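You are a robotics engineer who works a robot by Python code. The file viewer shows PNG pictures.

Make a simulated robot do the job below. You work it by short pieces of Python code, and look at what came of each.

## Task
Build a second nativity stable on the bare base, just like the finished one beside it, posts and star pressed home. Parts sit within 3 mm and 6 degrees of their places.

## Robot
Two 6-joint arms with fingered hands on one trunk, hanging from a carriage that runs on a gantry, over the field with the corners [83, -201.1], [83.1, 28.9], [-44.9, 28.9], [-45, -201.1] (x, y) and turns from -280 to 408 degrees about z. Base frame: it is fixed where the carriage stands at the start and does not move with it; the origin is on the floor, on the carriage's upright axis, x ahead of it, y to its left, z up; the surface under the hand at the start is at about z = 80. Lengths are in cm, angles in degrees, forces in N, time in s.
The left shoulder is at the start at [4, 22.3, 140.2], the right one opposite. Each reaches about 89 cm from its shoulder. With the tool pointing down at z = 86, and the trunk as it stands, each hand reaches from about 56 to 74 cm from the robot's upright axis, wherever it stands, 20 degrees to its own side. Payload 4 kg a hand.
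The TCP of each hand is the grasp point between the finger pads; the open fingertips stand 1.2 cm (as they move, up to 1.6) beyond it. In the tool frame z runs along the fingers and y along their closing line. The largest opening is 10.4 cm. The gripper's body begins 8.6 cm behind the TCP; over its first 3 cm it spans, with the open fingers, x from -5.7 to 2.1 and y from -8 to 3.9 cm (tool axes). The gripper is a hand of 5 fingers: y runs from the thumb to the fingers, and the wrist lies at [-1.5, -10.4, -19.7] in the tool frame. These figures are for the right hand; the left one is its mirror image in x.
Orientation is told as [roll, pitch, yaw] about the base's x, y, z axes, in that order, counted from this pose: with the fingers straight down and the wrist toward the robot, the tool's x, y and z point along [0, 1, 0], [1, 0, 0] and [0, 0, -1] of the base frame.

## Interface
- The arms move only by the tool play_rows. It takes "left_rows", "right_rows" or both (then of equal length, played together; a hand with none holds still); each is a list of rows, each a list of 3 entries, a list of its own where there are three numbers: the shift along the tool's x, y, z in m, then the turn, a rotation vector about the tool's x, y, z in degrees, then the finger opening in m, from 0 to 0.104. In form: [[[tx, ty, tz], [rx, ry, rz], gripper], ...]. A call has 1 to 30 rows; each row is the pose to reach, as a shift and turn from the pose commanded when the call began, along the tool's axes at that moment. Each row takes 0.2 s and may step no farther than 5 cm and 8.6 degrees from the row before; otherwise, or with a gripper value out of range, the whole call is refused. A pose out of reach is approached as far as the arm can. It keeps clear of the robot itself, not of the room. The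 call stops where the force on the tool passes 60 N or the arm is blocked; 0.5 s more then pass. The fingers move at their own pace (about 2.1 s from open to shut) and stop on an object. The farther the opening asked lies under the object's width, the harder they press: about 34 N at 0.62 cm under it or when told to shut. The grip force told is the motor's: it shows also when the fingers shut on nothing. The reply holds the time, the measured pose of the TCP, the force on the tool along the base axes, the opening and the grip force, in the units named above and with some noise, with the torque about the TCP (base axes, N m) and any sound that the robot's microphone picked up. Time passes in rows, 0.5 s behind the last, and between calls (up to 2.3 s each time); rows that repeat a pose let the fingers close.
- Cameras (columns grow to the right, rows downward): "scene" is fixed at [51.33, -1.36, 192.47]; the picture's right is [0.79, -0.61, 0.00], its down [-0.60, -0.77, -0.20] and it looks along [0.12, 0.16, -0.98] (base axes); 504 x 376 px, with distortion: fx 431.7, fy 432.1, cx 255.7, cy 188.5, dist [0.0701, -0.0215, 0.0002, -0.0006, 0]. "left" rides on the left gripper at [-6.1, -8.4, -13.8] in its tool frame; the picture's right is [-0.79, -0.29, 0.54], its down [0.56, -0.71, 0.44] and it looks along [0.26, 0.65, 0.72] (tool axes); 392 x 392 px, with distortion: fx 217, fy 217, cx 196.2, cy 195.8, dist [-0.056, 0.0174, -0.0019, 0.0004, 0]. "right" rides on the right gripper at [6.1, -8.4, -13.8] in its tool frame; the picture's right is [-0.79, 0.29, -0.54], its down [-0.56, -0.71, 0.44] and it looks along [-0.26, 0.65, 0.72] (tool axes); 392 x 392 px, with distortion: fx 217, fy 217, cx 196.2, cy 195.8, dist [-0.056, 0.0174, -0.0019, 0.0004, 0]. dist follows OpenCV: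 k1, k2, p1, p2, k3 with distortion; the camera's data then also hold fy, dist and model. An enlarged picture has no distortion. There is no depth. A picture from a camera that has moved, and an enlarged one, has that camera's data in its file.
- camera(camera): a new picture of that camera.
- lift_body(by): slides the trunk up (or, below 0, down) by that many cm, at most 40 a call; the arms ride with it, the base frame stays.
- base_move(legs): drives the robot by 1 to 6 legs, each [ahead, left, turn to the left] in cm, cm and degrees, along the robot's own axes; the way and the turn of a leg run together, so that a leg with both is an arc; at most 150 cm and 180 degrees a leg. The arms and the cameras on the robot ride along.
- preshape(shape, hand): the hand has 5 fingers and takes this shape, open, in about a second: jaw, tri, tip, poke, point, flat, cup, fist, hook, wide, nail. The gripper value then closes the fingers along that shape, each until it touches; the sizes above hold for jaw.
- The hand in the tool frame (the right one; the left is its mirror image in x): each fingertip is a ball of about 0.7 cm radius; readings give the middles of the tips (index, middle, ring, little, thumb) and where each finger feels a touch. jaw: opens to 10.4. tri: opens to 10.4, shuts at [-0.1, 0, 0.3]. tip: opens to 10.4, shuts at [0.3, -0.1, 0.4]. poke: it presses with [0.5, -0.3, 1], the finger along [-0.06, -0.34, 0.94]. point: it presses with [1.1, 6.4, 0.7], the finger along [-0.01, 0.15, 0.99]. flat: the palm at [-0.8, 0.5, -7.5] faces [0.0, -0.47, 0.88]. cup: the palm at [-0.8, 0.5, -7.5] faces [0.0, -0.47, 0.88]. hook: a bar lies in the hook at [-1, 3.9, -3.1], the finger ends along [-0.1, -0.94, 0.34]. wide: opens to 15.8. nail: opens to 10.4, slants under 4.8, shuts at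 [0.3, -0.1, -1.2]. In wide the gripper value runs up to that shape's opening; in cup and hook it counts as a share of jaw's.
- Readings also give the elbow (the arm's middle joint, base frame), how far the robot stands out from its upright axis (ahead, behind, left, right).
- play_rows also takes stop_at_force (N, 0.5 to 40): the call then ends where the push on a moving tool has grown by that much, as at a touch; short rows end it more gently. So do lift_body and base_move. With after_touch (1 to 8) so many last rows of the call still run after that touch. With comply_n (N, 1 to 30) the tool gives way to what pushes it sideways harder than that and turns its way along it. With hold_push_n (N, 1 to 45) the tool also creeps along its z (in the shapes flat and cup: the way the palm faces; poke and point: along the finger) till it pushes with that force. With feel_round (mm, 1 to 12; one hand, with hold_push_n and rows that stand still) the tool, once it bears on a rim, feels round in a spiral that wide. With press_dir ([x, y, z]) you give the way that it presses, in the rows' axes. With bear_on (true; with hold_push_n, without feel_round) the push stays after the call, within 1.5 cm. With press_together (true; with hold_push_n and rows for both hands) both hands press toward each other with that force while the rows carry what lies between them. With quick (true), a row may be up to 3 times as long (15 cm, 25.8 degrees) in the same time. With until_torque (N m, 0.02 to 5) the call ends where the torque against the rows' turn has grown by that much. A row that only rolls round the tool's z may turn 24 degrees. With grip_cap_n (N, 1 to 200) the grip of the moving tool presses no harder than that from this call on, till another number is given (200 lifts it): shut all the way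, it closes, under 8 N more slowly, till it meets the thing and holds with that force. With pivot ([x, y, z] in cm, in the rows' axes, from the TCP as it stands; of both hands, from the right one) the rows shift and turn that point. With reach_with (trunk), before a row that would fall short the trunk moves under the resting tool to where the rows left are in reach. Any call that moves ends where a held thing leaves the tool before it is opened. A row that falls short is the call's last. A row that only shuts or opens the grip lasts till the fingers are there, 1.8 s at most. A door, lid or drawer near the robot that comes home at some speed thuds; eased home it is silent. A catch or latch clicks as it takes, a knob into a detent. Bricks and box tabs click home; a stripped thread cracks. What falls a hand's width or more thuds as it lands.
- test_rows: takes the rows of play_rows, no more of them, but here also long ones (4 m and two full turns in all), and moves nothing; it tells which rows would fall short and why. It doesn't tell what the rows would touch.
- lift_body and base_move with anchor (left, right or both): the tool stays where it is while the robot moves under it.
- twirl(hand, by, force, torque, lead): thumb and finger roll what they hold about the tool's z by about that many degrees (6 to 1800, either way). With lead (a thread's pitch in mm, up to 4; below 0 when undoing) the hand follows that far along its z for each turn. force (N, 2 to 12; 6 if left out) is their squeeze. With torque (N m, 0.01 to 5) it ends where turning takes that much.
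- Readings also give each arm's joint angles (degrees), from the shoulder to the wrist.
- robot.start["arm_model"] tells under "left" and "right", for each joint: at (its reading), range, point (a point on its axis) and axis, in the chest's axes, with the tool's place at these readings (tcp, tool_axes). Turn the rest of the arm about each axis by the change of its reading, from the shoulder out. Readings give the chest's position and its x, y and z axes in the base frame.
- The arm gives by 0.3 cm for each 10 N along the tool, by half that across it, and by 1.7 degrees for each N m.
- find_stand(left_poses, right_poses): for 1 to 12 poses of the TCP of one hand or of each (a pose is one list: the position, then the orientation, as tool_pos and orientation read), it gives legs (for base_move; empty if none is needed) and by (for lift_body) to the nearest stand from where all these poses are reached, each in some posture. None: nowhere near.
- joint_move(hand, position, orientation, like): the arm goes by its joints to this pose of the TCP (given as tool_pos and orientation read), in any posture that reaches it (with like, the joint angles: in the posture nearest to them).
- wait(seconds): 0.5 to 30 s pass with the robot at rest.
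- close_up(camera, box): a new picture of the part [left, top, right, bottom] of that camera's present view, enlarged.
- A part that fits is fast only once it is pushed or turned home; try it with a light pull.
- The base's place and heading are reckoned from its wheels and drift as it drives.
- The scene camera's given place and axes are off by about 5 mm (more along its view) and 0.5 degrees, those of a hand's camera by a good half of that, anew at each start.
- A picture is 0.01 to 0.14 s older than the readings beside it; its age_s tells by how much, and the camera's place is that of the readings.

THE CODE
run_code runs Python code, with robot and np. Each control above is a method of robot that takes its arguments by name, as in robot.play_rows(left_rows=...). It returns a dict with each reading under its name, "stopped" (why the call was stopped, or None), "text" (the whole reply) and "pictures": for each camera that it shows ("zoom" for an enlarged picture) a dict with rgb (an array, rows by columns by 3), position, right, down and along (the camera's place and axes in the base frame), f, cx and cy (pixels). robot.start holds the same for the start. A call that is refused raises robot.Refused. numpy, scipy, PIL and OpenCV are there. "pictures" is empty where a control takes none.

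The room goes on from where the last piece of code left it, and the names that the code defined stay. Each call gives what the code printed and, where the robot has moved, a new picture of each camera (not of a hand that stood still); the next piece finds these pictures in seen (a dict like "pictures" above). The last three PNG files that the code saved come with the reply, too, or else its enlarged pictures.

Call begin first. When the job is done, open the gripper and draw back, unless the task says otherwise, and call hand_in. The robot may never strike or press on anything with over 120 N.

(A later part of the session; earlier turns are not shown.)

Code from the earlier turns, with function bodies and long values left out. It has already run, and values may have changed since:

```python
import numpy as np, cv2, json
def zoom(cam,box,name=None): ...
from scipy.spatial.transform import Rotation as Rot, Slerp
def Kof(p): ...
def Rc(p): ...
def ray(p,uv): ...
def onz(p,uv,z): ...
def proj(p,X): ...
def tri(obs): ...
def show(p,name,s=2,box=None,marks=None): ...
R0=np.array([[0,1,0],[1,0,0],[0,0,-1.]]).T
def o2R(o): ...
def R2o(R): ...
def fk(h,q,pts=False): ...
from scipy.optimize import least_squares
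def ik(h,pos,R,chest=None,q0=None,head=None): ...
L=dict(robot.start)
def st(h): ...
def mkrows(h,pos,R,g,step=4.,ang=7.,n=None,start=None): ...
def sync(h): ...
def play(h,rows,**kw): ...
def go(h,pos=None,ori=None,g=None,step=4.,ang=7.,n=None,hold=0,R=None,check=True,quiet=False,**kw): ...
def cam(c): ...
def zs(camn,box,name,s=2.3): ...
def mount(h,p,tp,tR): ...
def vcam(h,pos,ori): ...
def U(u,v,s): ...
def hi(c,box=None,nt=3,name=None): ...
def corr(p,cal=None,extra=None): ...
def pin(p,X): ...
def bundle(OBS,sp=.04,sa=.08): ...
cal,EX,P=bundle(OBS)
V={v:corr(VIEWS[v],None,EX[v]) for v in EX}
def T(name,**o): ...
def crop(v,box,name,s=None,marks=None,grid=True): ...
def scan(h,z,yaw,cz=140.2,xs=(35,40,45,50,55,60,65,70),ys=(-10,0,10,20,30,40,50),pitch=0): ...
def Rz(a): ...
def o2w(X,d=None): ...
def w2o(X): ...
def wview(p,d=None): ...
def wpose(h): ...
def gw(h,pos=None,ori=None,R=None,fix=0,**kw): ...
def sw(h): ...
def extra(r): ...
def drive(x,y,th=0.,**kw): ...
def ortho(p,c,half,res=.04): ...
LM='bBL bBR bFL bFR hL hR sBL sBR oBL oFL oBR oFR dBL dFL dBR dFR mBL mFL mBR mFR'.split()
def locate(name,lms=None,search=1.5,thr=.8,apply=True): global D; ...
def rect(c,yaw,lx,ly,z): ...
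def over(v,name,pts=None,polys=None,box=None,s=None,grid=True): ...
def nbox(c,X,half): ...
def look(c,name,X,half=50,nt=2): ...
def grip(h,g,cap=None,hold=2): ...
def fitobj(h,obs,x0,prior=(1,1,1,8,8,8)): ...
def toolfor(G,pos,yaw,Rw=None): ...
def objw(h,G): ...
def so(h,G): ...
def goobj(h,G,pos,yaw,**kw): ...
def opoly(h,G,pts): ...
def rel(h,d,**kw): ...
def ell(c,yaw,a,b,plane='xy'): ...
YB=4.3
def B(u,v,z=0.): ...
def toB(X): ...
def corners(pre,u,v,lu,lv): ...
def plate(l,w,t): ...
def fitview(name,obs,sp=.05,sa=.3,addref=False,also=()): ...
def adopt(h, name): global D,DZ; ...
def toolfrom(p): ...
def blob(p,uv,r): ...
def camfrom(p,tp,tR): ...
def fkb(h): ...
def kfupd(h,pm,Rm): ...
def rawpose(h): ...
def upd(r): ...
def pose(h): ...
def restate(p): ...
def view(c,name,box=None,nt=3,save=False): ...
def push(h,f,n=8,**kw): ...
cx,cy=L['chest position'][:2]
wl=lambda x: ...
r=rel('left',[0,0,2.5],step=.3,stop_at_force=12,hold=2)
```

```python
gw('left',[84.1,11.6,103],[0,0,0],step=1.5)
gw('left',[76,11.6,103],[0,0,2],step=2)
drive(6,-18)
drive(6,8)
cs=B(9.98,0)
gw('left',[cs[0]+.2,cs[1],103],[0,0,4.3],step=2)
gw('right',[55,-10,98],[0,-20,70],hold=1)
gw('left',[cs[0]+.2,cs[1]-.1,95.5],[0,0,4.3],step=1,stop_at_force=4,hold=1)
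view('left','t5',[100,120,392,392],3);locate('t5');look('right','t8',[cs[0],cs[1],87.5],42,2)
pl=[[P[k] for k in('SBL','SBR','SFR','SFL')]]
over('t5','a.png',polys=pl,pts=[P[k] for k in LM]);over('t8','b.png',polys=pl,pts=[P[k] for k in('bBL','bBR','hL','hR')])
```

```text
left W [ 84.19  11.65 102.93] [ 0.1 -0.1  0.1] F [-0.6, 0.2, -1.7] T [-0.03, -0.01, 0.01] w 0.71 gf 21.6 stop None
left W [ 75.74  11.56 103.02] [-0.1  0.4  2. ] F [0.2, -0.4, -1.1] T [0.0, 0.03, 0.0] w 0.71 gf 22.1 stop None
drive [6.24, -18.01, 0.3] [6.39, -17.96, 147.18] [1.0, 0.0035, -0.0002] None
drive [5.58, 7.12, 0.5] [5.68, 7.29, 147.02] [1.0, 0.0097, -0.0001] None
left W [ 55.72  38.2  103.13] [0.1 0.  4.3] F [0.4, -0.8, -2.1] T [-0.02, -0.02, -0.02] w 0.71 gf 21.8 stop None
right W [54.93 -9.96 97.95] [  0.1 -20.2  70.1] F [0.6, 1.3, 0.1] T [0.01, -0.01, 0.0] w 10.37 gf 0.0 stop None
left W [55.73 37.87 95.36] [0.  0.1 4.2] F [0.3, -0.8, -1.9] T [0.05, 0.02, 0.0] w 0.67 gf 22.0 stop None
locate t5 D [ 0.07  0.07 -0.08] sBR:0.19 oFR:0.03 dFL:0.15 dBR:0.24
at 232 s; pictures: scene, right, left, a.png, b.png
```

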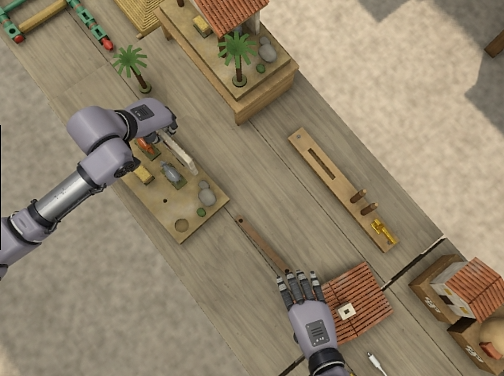

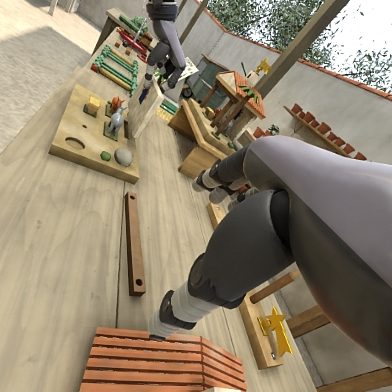

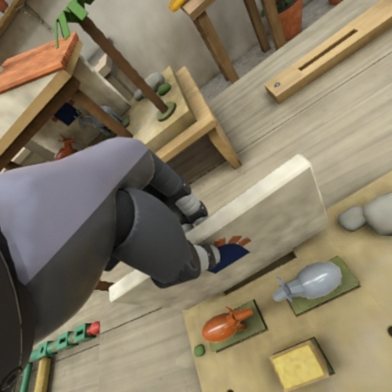

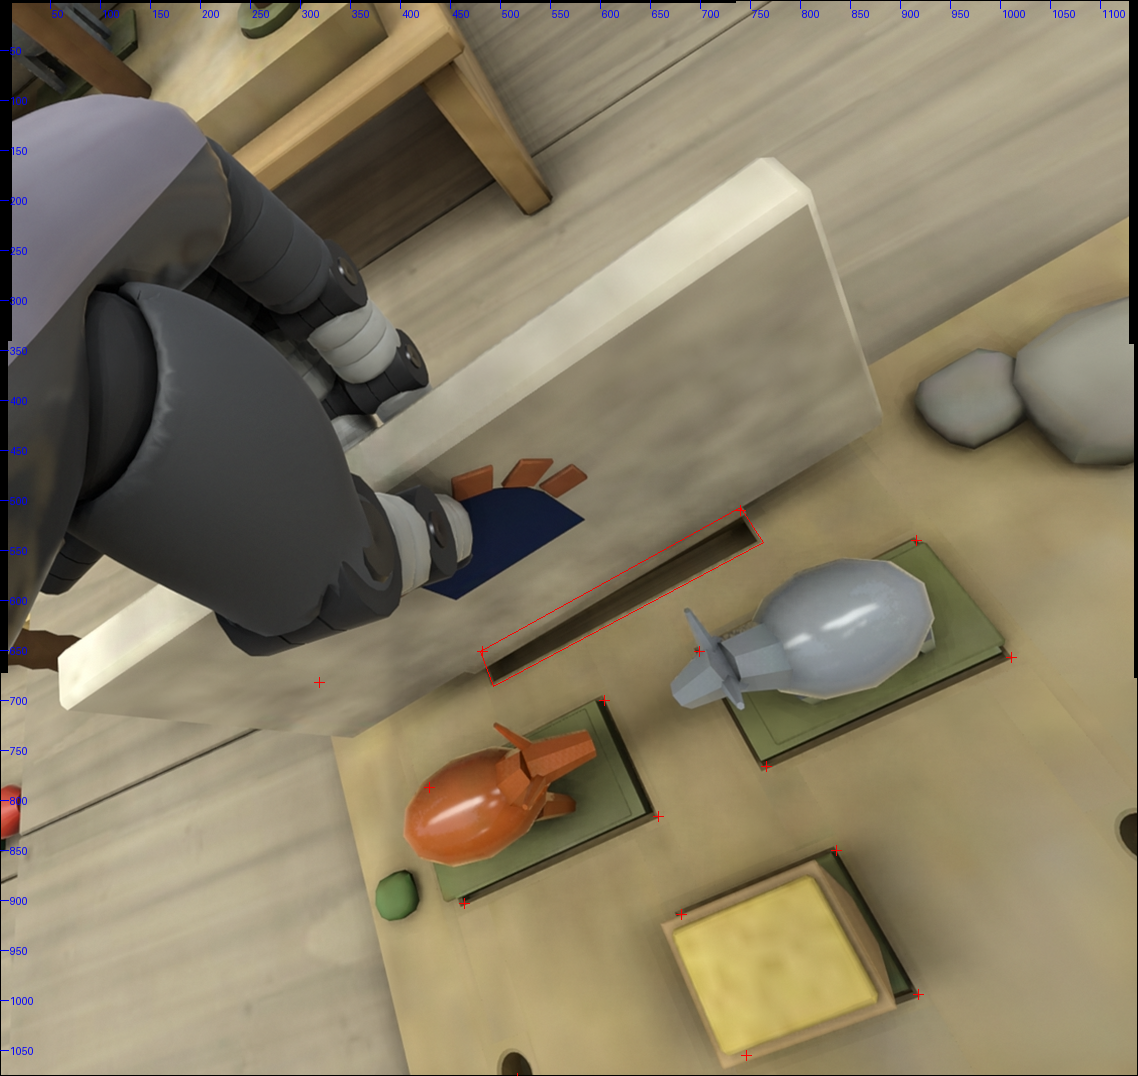

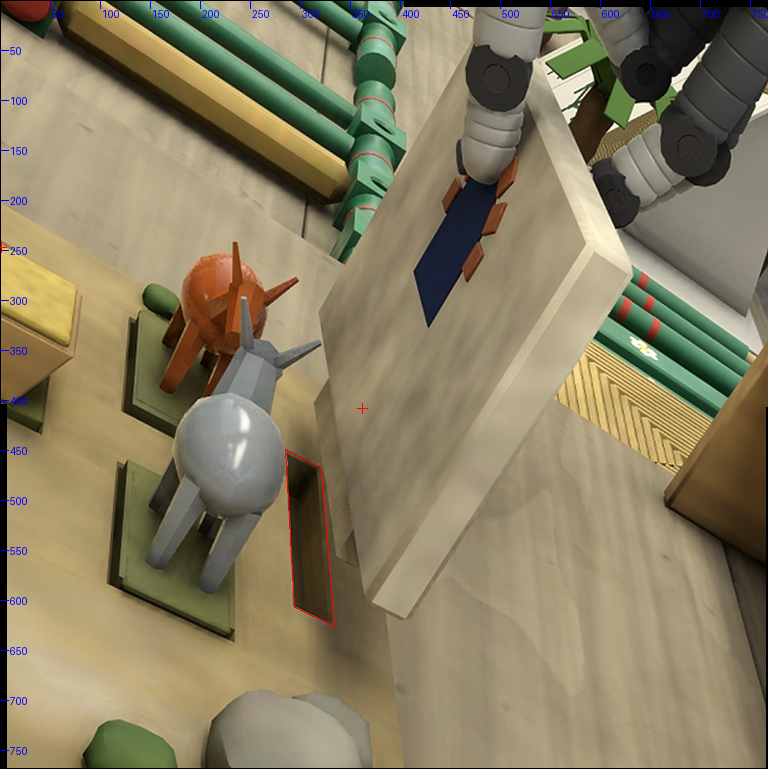

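```python
fitview('t8',dict(SFL=(285,450),SBL=(321,468),SFR=(294,607),SBR=(333,626),DFR=(107,583),DBR=(234,641),DFL=(116,461),OFL=(128,316),OFR=(121,411),MBR=(42,434)))
fitview('t5',dict(SFL=(493,686),SFR=(763,542),OBR=(603,696),OFR=(658,817),OFL=(461,906),DFL=(763,771),DFR=(1011,657),DBR=(918,537),MBR=(837,846),MFR=(919,995)),sp=.1,sa=.15,also=['t8']);adopt('left','t5')
hl,hh=9.28,11.35
ob=[('t5',[-.62,1.97,5.12],(456,600)),('t5',[-.62,-1.97,5.12],(585,519)),('t5',[-.6,hl,0],(353,738)),('t5',[-.6,-hl,0],(882,420)),('t5',[-.6,-hl+.05,hh-.1],(808,203)),('t5',[-.6,hl-.05,hh-.1],(67,710)),
('t8',[-.62,1.97,5.12],(414,271)),('t8',[-.62,-1.97,5.12],(429,327)),('t8',[-.6,hl,0],(319,313)),('t8',[-.6,-hl,0],(366,596)),('t8',[.6,-hl,0],(408,619)),('t8',[-.6,-hl+.05,hh-.1],(587,243)),('t8',[.6,-hl,hh-.1],(632,272))]
G=fitobj('left',ob,(np.array([.1,-.15,10]),R0.T))
p,R=objw('left',G)
for o in ([(V['t5'],(475,674)),(V['t8'],(314,404))],[(V['t5'],(744,512)),(V['t8'],(338,557))]):
    X,e=tri(o);print((X-p)@R,e)
print(cs)
```

```text
fitview t8 [ 0.01 -0.01 -0.02  0.07  0.1  -0.24] rms 1.1
fitview t5 [-0.03 -0.03  0.03 -0.06 -0.01 -0.09] rms 1.4
adopt [-0.04 -0.02  0.03]
fit res(cm) [ 0.04 -0.05 -0.01 -0.01  0.04 -0.01 -0.1   0.13  0.    0.03  0.05  0.
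  0.07 -0.02  0.05 -0.02 -0.03 -0.02  0.01  0.09 -0.05 -0.01  0.07 -0.
 -0.04 -0.03] sd [0.02 0.02 0.02 0.09 0.14 0.08]
in tool [-0.01 -0.36 10.04] world [55.46 37.92 85.32] [-0.33  0.46  6.14]
[-0.42  5.01 -1.27] [0.0, 0.0]
[-0.41 -4.99 -1.18] [0.03, 0.03]
[55.46 38.17 82.02]
at 232 s; pictures: none, as the robot has not moved
```

```python
goobj('left',G,[cs[0],cs[1],84.2],YB,step=.5,ang=2,hold=1,fix=1)
goobj('left',G,[cs[0],cs[1],83.5],YB,step=.3,ang=2,hold=1,stop_at_force=3,fix=1)
look('left','t7',[cs[0],cs[1],82.2],55,2);look('right','t8',[cs[0],cs[1],82.5],15,1)
pl=[opoly('left',G,rect([0,0],0,.85,10,-1.22)),[P[k] for k in('SBL','SBR','SFR','SFL')]]
over('t7','a.png');over('t8','b.png',s=2);over('t7','c.png',polys=pl)
```

```text
left W [55.82 38.17 94.25] [ 0.4 -0.2  2. ] F [0.2, -0.2, -2.4] T [0.03, -0.02, 0.0] w 0.67 gf 22.3 stop None
  obj [55.5  38.22 84.21] [0.1 0.1 4.1]
left W [55.8  38.13 93.45] [ 0.4 -0.2  2.5] F [0.5, -0.4, -1.5] T [0.01, -0.01, 0.0] w 0.67 gf 22.5 stop None
  obj [55.49 38.18 83.41] [0.  0.1 4.6]
at 235 s; pictures: scene, left, a.png, b.png, c.png
```

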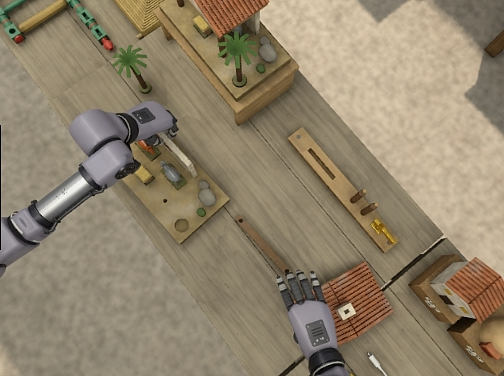

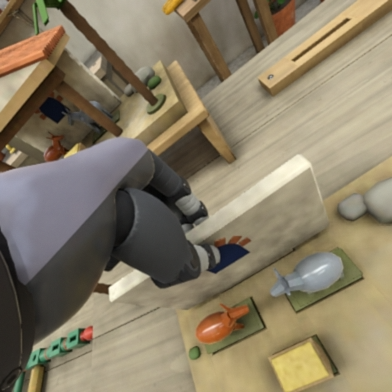

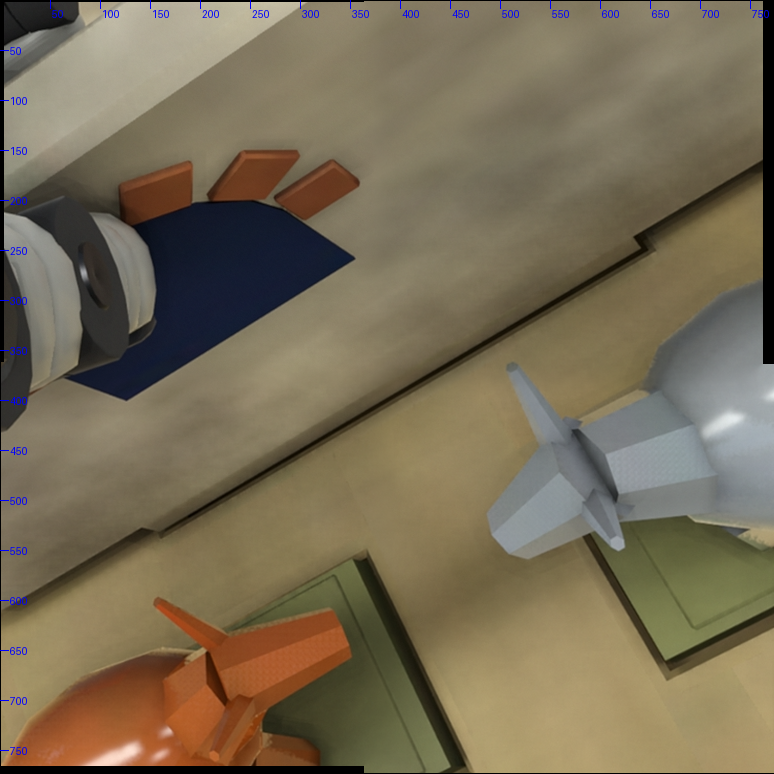

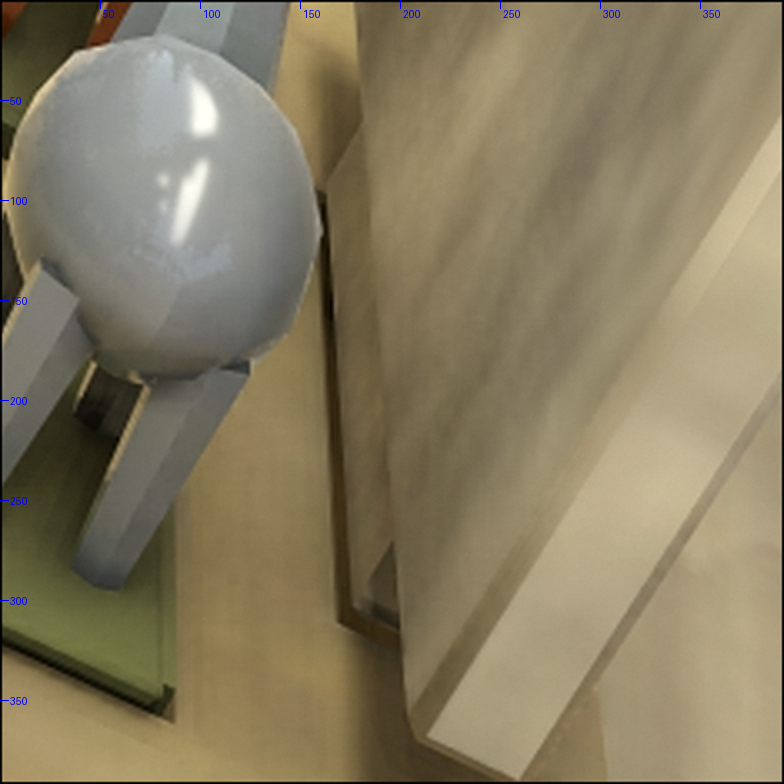

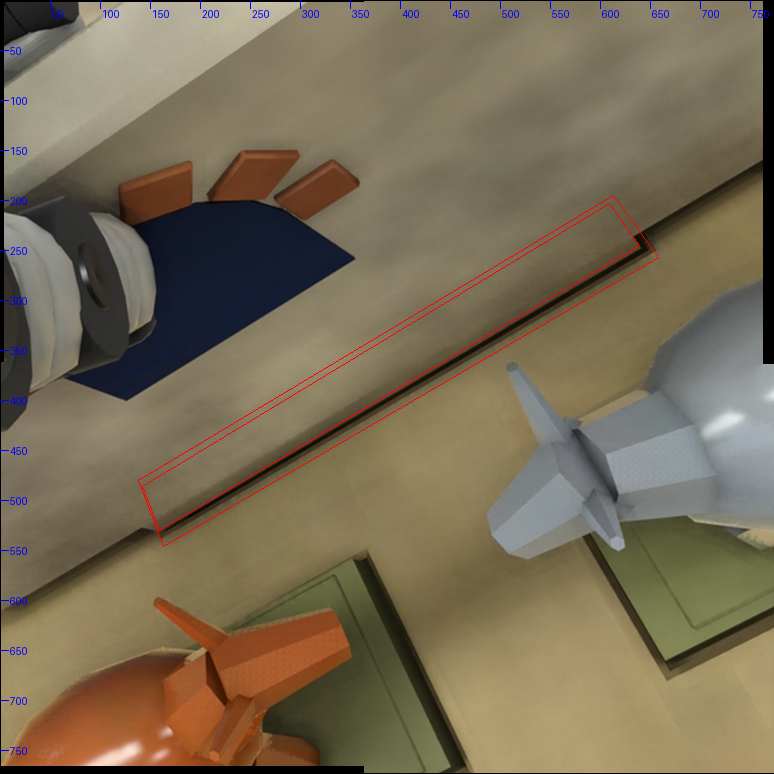

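```python
r=goobj('left',G,[cs[0]+.08,cs[1],83.35],YB,n=1,hold=1)
r=goobj('left',G,[cs[0]+.08,cs[1],81.8],YB,step=.12,stop_at_force=4)
look('left','t7',[cs[0],cs[1],82.2],55,2);look('right','t8',[cs[0],cs[1],82.5],15,1)
over('t7','a.png');over('t8','b.png',s=2)
```

```text
left W [55.8  38.14 93.41] [ 0.1 -0.6  2. ] F [0.8, 0.4, -2.4] T [-0.01, 0.01, -0.03] w 0.67 gf 21.8 stop None
  obj [55.55 38.14 83.37] [-0.3 -0.3  4.1]
left W [55.9  38.09 92.23] [ 0.4 -0.2  2. ] F [-1.0, -1.4, 0.3] T [-0.01, 0.05, -0.02] w 0.67 gf 22.5 stop stopped in row 13 (left hand): the force on the tool changed by as much as was asked; the commanded pose now lies on the row's line, as far along as the tool got
  obj [55.58 38.14 82.19] [0.  0.1 4.1]
at 239 s; pictures: scene, left, a.png, b.png
```

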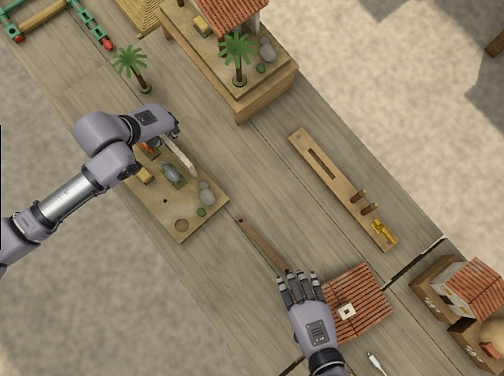

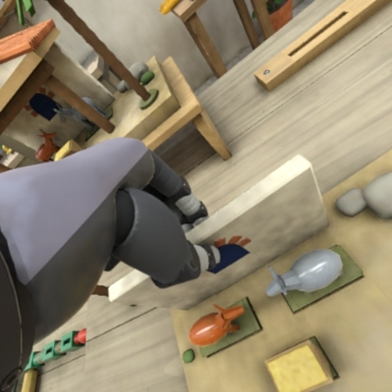

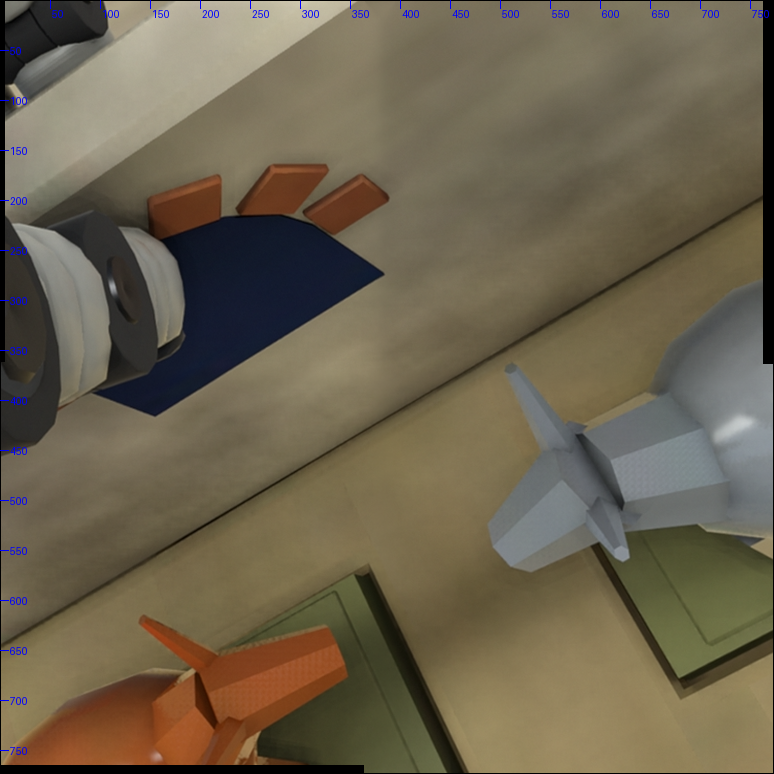

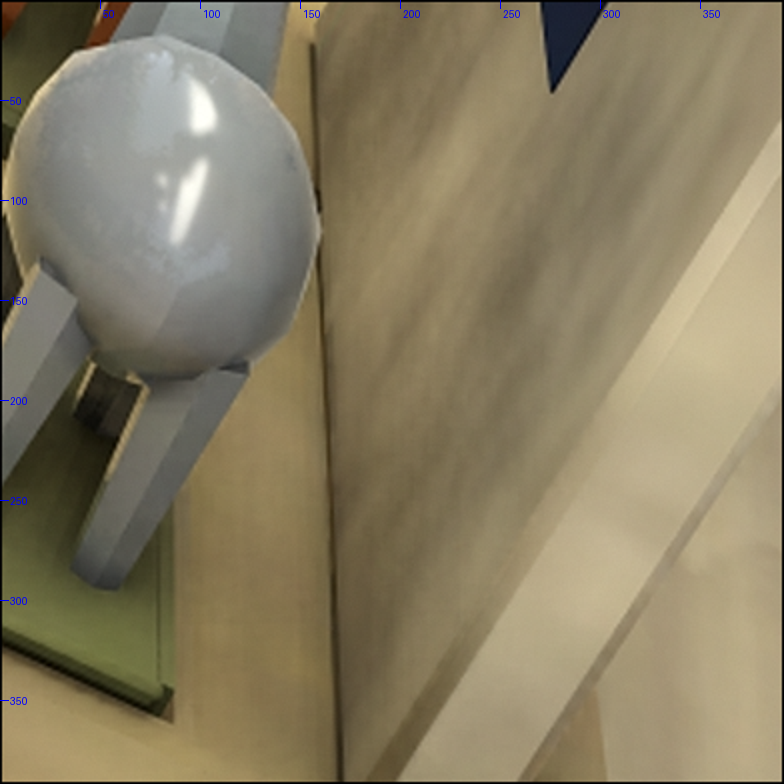

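```python
push('left',8,8,comply_n=2);so('left',G)
rel('left',[0,0,.2],n=1,hold=1)
grip('left',.03,hold=1)
rel('left',[0,0,3],step=.6);rel('left',[0,0,6])
look('right','t8',[cs[0],cs[1],87],45,2);over('t8','b.png',polys=[[B(9.38,9.28,0),B(9.38,-9.28,0),B(9.38,-9.28,11.35),B(9.38,9.28,11.35)]])
```

```text
left W [56.13 38.1  92.35] [ 0.5 -0.5  2.1] F [-0.5, -0.6, 5.6] T [0.0, 0.06, 0.02] w 0.69 gf 22.0 stop None
    left_mean force: [-0.6, -0.07, 5.11]
    left_fingertips: [[-0.59, 0.9, 0.38], [1.01, 0.9, 0.4], [2.73, -0.41, -6.6], [4.33, -0.74, -6.98], [-0.04, -1.39, 0.27]]
    left_touch: [[-0.62, 0.46, 0.25], [1.05, 0.37, 0.4], -, -, [-0.01, -0.86, 0.3]]
    right_mean force: [-0.14, -0.05, 0.01]
    left joints allow a turn about the tool's z of: [130.0, -150.0]
  obj [55.85 38.17 82.3 ] [ 0.1 -0.1  4.1]
left W [56.01 38.1  92.35] [ 0.5 -0.3  2. ] F [-0.7, 1.2, 2.3] T [0.02, 0.04, -0.03] w 0.68 gf 22.4 stop None
left W [55.88 38.   92.08] [ 0.4 -0.2  2.1] F [-0.2, -0.2, 0.3] T [0.04, -0.02, -0.02] w 3.07 gf 0.1 stop None
    left_mean force: [-0.19, 0.49, 0.98]
    left_fingertips: [[-0.72, 2.24, 0.42], [0.99, 2.16, 0.35], [2.66, -0.72, -5.58], [4.21, -1.01, -6.17], [0.0, -2.33, 0.33]]
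    right_mean force: [0.05, 0.06, -0.22]
    left joints allow a turn about the tool's z of: [130.0, -150.0]
left W [55.93 38.04 95.1 ] [ 0.5 -0.3  2. ] F [0.5, -1.5, -0.4] T [-0.02, 0.03, 0.02] w 3.12 gf 0.0 stop None
left W [ 55.92  38.1  101.13] [ 0.5 -0.3  2. ] F [-0.8, 0.2, -0.2] T [-0.01, -0.02, -0.02] w 3.12 gf 0.1 stop None
at 245 s; pictures: scene, left, b.png
```

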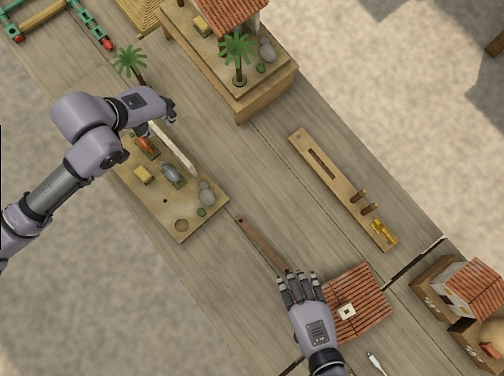

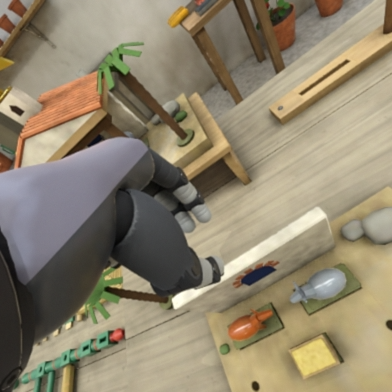

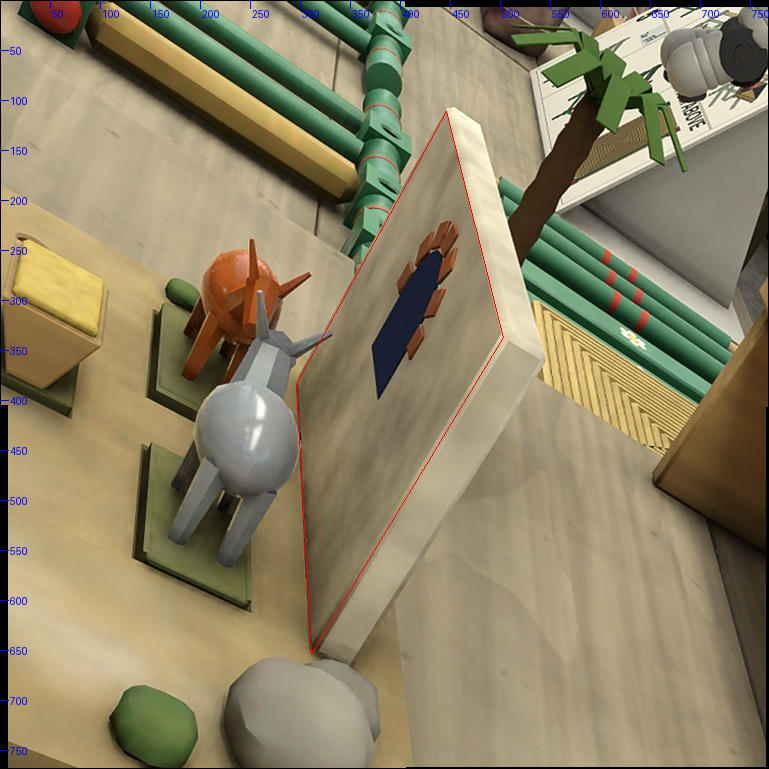

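```python
def park_right():
    cx,cy=L['chest position'][:2]
    gw('right',[cx+38,cy-24,110],[0,-10,50])
park_right()
gw('left',[56,38,103],[0,0,0],g=.032)
drive(10,-30);drive(29,-32)
pp=[84.1,-1.07]
gw('left',[pp[0],pp[1]-.15,98],[0,0,0],fix=1)
look('left','t7',[pp[0],pp[1]-2,88],60,2);look('right','t8',[pp[0],pp[1],90],40,2)
def cyl(c,r,zs): return [ell([c[0],c[1],z],0,r,r) for z in zs]
pl=cyl(pp,.8,[82.03,92.1])+cyl(pp,.45,[94.15])+cyl([84.1,-5.07],.8,[82.03,92.1])
over('t7','a.png',polys=pl);over('t8','b.png',polys=pl)
```

```text
right W [ 43.61 -16.75 110.13] [ -0.2 -10.1  50.2] F [-0.3, -0.1, 0.3] T [-0.03, 0.0, 0.01] w 10.37 gf 0.1 stop None
left W [ 56.01  38.   102.97] [0.1 0.  0.5] F [0.3, -0.3, 0.0] T [0.01, 0.01, 0.03] w 3.25 gf 0.0 stop None
drive [10.0, -29.86, 0.3] [9.93, -29.94, 147.11] [1.0, 0.0054, 0.0] None
drive [28.71, -32.29, 0.2] [28.79, -31.99, 147.13] [1.0, 0.0054, 0.0002] None
left W [84.19 -1.18 98.16] [-0.2 -0.3 -0.3] F [-0.6, 0.3, 0.2] T [0.01, 0.01, -0.01] w 3.23 gf 0.1 stop None
at 254 s; pictures: scene, right, left, a.png, b.png
```

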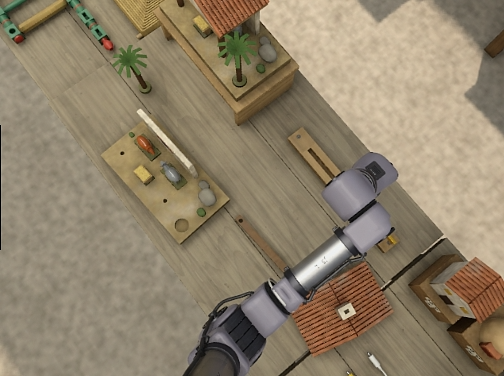

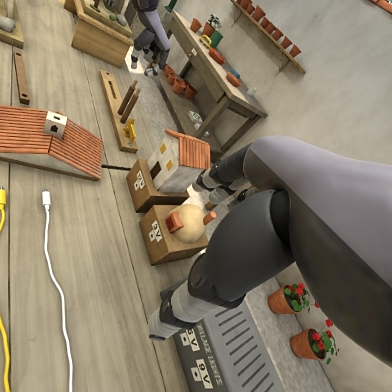

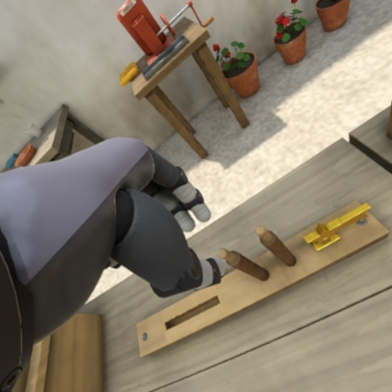

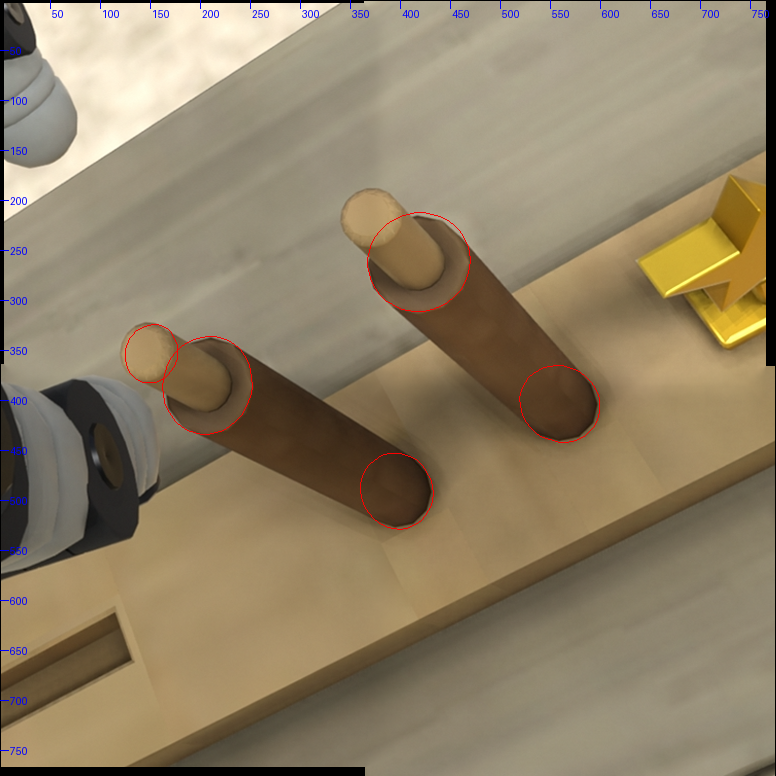

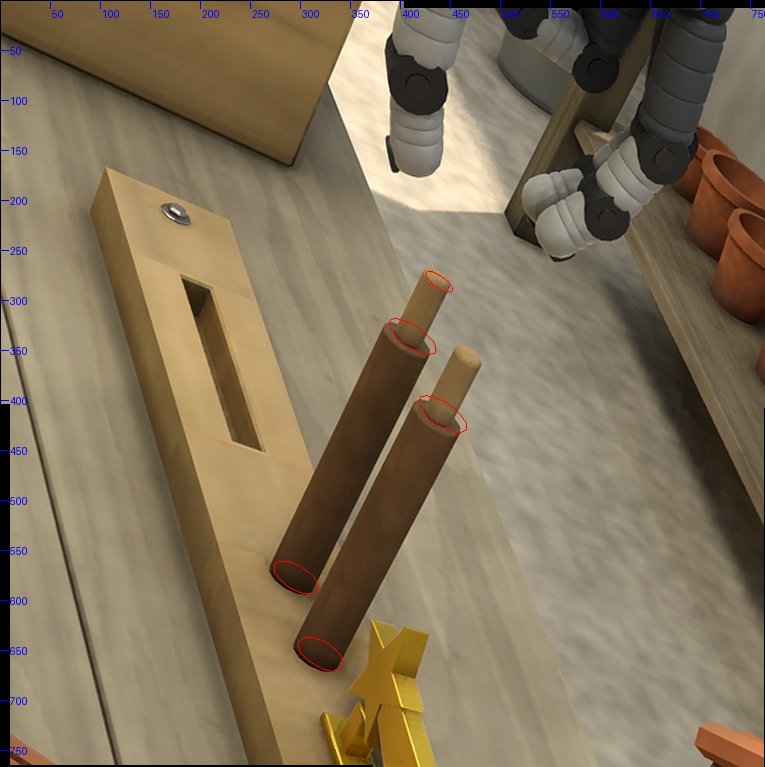

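```python
gw('left',[pp[0]+.05,pp[1]-.12,94],[0,0,0],step=1,stop_at_force=3,fix=1)
r=gw('left',[pp[0]+.05,pp[1]-.12,91.0],[0,0,0],step=.4,stop_at_force=3,fix=1)
grip('left',0.0,18)
r=rel('left',[0,0,1.0],step=.2,stop_at_force=12);extra(r)
r=rel('left',[0,0,2.5],step=.3,stop_at_force=12,hold=2);extra(r)
look('left','t7',[pp[0],pp[1],89],50,2);look('right','t8',[pp[0],pp[1],90],40,2)
over('t7','a.png');over('t8','b.png')
```

```text
left W [84.12 -1.06 93.99] [0.  0.3 0.3] F [0.8, -0.8, -0.1] T [-0.01, -0.03, 0.0] w 3.23 gf 0.1 stop None
left W [84.24 -1.15 91.01] [ 0.1 -0.4 -0.3] F [-0.1, -0.3, 1.0] T [0.02, -0.03, -0.02] w 3.23 gf 0.0 stop None
left W [84.25 -1.16 91.01] [ 0.1 -0.4 -0.2] F [0.1, 0.3, 1.0] T [0.0, -0.06, -0.02] w 0.74 gf 18.5 stop None
    left_mean force: [-0.18, -0.13, 0.01]
    left_fingertips: [[-0.59, 0.84, 0.45], [1.04, 0.95, 0.41], [2.56, -0.76, -6.1], [4.21, -1.1, -6.58], [0.02, -1.23, 0.17]]
    left_touch: [[-0.31, 0.65, 0.38], [0.68, 0.6, 0.42], -, -, [0.09, -0.7, 0.33]]
    right_mean force: [-0.02, 0.05, 0.11]
    left joints allow a turn about the tool's z of: [80.0, -110.0]
left W [84.15 -1.18 91.92] [ 0.  -0.3 -0.2] F [0.4, 0.0, -0.6] T [0.0, -0.03, 0.0] w 0.74 gf 17.6 stop None
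    left_fingertips: [[-0.59, 0.84, 0.45], [1.04, 0.95, 0.41], [2.7, -0.4, -6.58], [4.29, -0.64, -7.07], [0.02, -1.23, 0.17]]
    left_touch: [[-0.3, 0.61, 0.35], [0.73, 0.59, 0.41], -, -, [0.12, -0.7, 0.3]]
    left joints allow a turn about the tool's z of: [90.0, -120.0]
left W [84.13 -1.19 94.54] [ 0.1 -0.3 -0.3] F [0.0, 0.1, -0.1] T [-0.01, -0.01, 0.0] w 0.74 gf 17.7 stop None
    left_mean force: [0.3, 0.28, 0.07]
    left_fingertips: [[-0.59, 0.84, 0.45], [1.04, 0.95, 0.41], [2.7, -0.4, -6.58], [4.29, -0.64, -7.07], [0.02, -1.23, 0.17]]
    left_touch: [[-0.33, 0.64, 0.37], [0.74, 0.63, 0.42], -, -, [0.03, -0.7, 0.28]]
    right_mean force: [0.2, -0.05, 0.13]
    left joints allow a turn about the tool's z of: [100.0, -130.0]
at 265 s; pictures: scene, left, a.png, b.png
```

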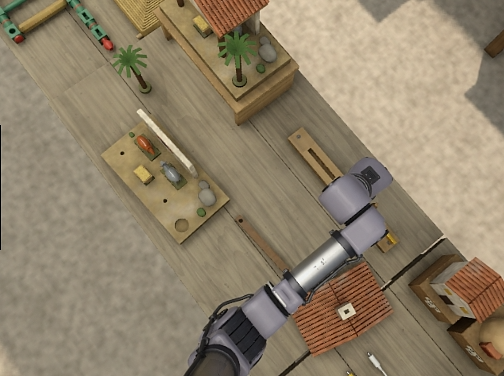

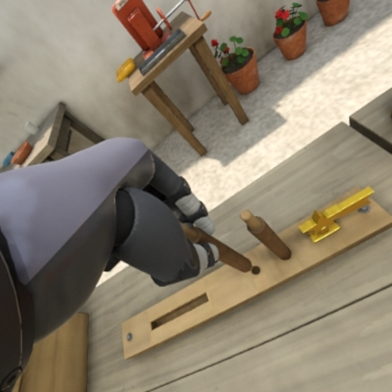

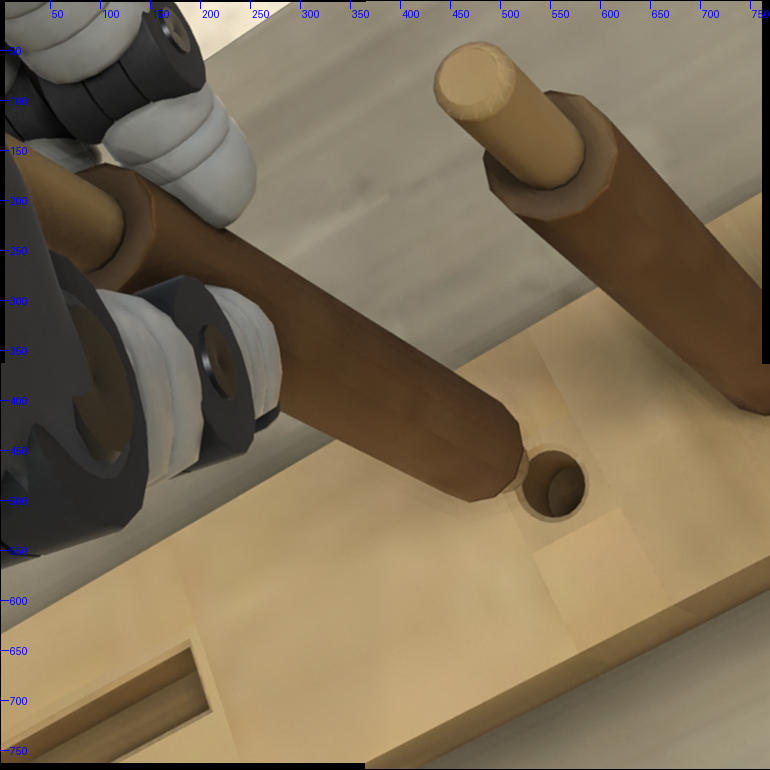

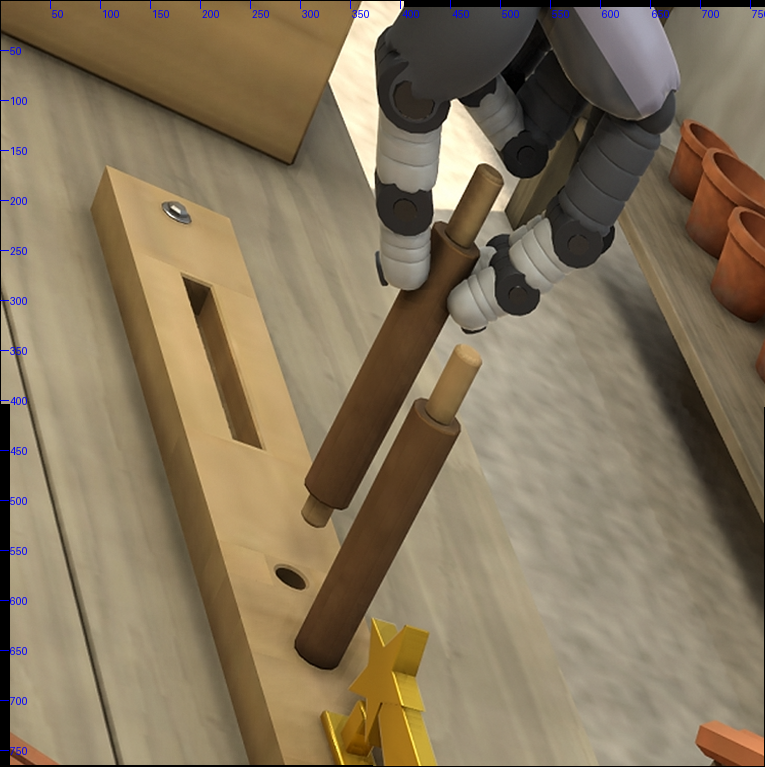

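```python
def carry_post(hole):
    gw('left',[84.1,wpose('left')[0][1]+.3,101],[0,0,0],step=1.5)
    gw('left',[73,2,101],[0,0,2],step=2)
    drive(1,-32)
    drive(1,hole[1]-33 if hole[1]>40 else 0)
    gw('left',[hole[0],hole[1]-.15,101],[0,0,4.3],step=2)
    cx,cy=L['chest position'][:2]
    gw('right',[46,cy-18,97],[0,-22,75],hold=1)
    gw('left',[hole[0],hole[1]-.15,93.5],[0,0,4.3],step=1,stop_at_force=3,hold=1,fix=1)
    look('left','t7',[hole[0],hole[1],85],50,2);look('right','t8',[hole[0],hole[1],88],40,2)
    over('t7','a.png',polys=cyl(hole,.6,[82.02]));over('t8','b.png',polys=cyl(hole,.6,[82.02]),pts=[P[k] for k in('bFL','MFR','MBR','DFR','OFL','hR')])
carry_post(P['hL']);print(L['left_touch'])
```

```text
left W [ 84.08  -0.86 100.95] [ 0.   0.2 -0.3] F [-0.1, -0.7, 0.0] T [-0.01, -0.01, 0.0] w 0.73 gf 18.0 stop None
left W [ 73.1    2.05 101.1 ] [ 0.3 -0.2  2.2] F [0.8, -0.3, 0.0] T [0.0, 0.0, 0.01] w 0.73 gf 17.8 stop None
drive [10.58, -31.52, 0.5] [10.53, -32.04, 147.05] [1.0, 0.0062, 0.0] stopped in leg 1: the robot was blocked (the scanner: something stands in the base's way); the commanded pose is now the measured one
drive [1.32, 13.74, -0.2] [1.12, 13.7, 147.14] [1.0, 0.0014, 0.0] None
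left W [ 44.85  45.9  100.95] [-0.1 -0.   4.2] F [0.7, 0.5, 0.3] T [0.0, 0.03, -0.03] w 0.72 gf 18.0 stop None
right W [46.   -4.4  97.01] [  0.1 -21.9  74.9] F [-1.1, 0.6, -0.7] T [-0.01, -0.01, -0.06] w 10.37 gf 0.0 stop None
left W [44.83 45.9  93.52] [0.4 0.  4.5] F [0.0, 1.0, -0.3] T [0.03, 0.0, -0.02] w 0.72 gf 18.0 stop None
[[-0.36, 0.61, 0.39], [0.69, 0.55, 0.42], None, None, [0.09, -0.71, 0.3]]
at 284 s; pictures: scene, right, left, a.png, b.png
```

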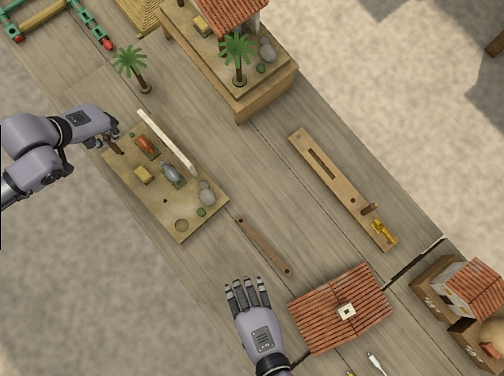

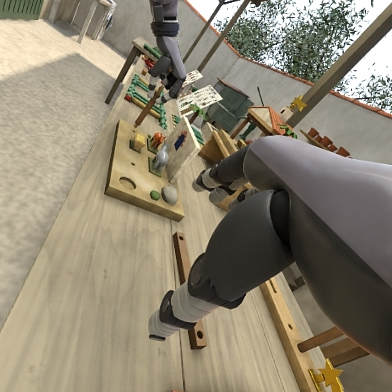

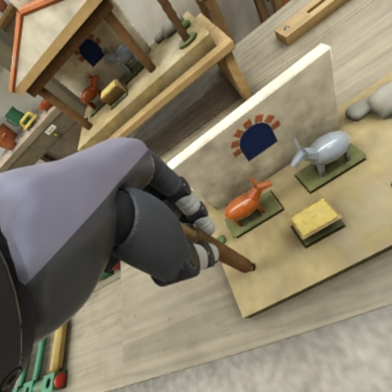

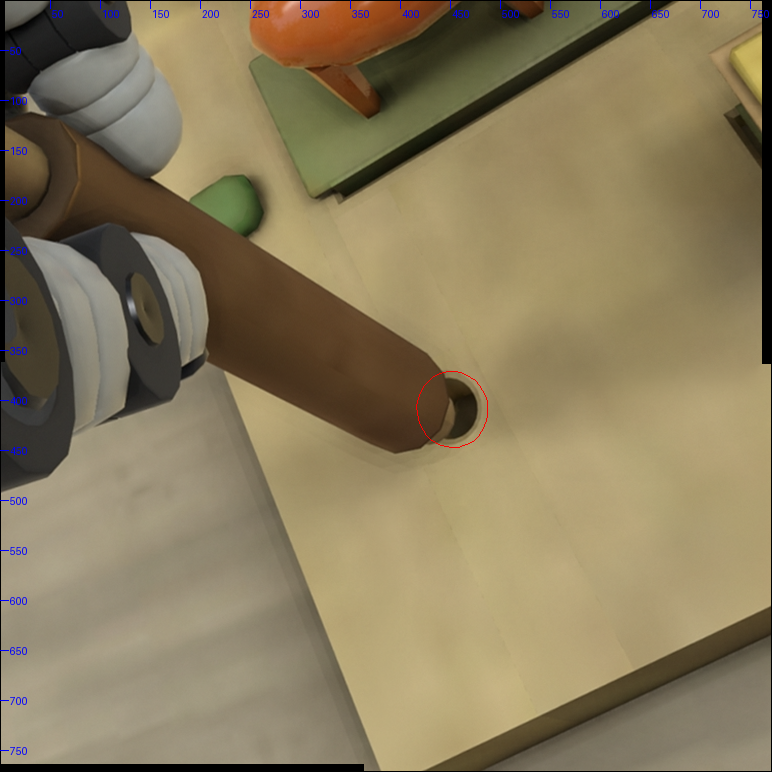

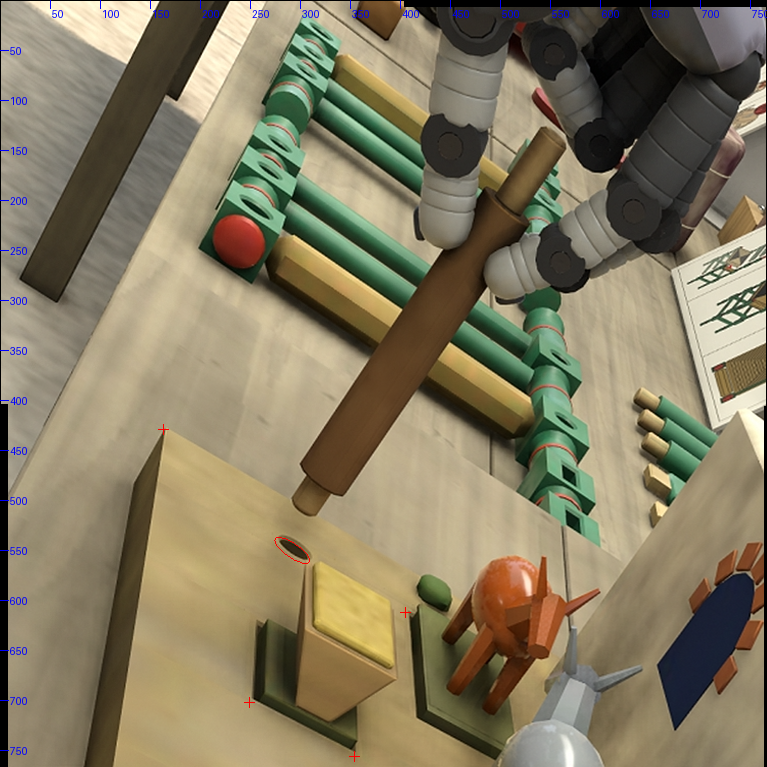

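```python
_drive=drive
def drive(x,y,th=0.,**kw):
    r=_drive(x,y,th,**kw)
    if r['stopped']: raise RuntimeError('drive stopped')
    return r
def fitobj(h,obs,x0,prior=(1,1,1,8,8,8)):
    def mk(x): return x0[0]+x[:3], x0[1]@Rot.from_rotvec(np.radians(x[3:])).as_matrix()
    def res(x):
        t,R=mk(x); out=[]
        for v,m,uv in obs:
            if h: tp,tR=V[v]['tw'][h]; t1,R1=tp+tR@t,tR@R
            else: t1,R1=t,R
            if np.isscalar(m):
                o,d=ray(V[v],uv); n=np.cross(d,R1[:,2]); n/=np.linalg.norm(n); out.append((abs(n@(o-t1))-m)/.03); continue
            m=np.atleast_2d(np.array(m,float)); X=m@R1.T+t1
            q=pin(V[v],X); k=np.linalg.norm(X[0]-V[v]['position'])/V[v]['f']/.03
            if len(m)==1: out+=list((q[0]-uv)*k)
            else:
                d=q[1]-q[0]; d/=np.linalg.norm(d); e=np.array(uv)-q[0]; out.append((d[0]*e[1]-d[1]*e[0])*k)
        return np.array(out)
    s=least_squares(lambda x:np.r_[res(x),x/np.array(prior)],np.zeros(6),loss='soft_l1')
    sd=np.sqrt(np.diag(np.linalg.inv(s.jac.T@s.jac)))
    t,R=mk(s.x); print('fit res(cm)',(res(s.x)*.03).round(2),'sd',sd)
    if h:
        tp,tR=wpose(h); print('in tool',t,'world',tp+tR@t,Rot.from_matrix(tR@R).as_euler('xyz',degrees=True))
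    else: print('world',t,Rot.from_matrix(R).as_euler('xyz',degrees=True))
    return t,R
P['hL'][2]=P['hR'][2]=82.02
fitview('t8',dict(bFL=(165,429),hL=(292,548),MFR=(254,698),MBR=(355,749),OFL=(409,611)))
fitview('t7',dict(hL=(449,408),OFL=(340,204),MBL=(724,115)),sp=.1,sa=.1,also=['t8']);adopt('left','t7')
ob=[('t7',.78,uv) for uv in[(425,352),(250,240),(152,180),(385,448),(210,363)]]+[('t8',.78,uv) for uv in[(301,463),(440,256),(345,493),(485,286)]]+[('t8',[0,0,12.15],(553,136)),('t8',[0,0,-1.15],(305,507))]
G=fitobj('left',ob,(np.array([.18,0,9.0]),R0.T),prior=(1,1,1,5,5,.01));print(P['hL'])
```

```text
fitview t8 [ 0.   -0.02 -0.01 -0.08 -0.07  0.06] rms 2.1
fitview t7 [-0.03 -0.03 -0.01 -0.02  0.01 -0.03] rms 1.0
adopt [-0.03 -0.03 -0.01]
fit res(cm) [-0.02  0.02  0.01  0.    0.02 -0.01 -0.05 -0.03 -0.04 -0.01  0.02  0.01
 -0.06] sd [0.03 0.02 0.03 0.36 0.19 0.01]
in tool [ 0.08 -0.27  8.93] world [44.53 45.97 84.61] [-1.03  2.55  4.48]
[44.86 45.99 82.02]
at 284 s; pictures: none, as the robot has not moved
```

```python
hole=P['hL']
goobj('left',G,[hole[0],hole[1],84.2],YB,step=.5,ang=2,hold=1,fix=1)
goobj('left',G,[hole[0],hole[1],83.5],YB,step=.3,ang=2,hold=1,stop_at_force=3,fix=1)
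def postpics(hole):
    look('left','t7',[hole[0],hole[1],82.5],22,1);look('right','t8',[hole[0],hole[1],83],13,1)
    pl=[opoly('left',G,ell([0,0,z],0,r,r)) for z,r in((0,.8),(-1.2,.45))]+cyl(hole,.6,[82.02])
    over('t7','a.png',polys=pl,s=2);over('t8','b.png',s=2,polys=pl)
postpics(hole)
```

```text
left W [44.81 45.64 93.07] [ 1.1 -2.6  4. ] F [-0.2, -0.3, -0.4] T [0.0, 0.02, 0.01] w 0.72 gf 18.3 stop None
  obj [44.93 45.9  84.14] [-0.3 -0.1  4. ]
left W [44.92 45.74 92.49] [ 1.4 -2.4  4.3] F [0.8, 0.2, -0.8] T [0.0, 0.02, -0.04] w 0.72 gf 18.3 stop None
  obj [45.01 46.04 83.56] [-0.   0.1  4.4]
at 287 s; pictures: scene, left, a.png, b.png
```

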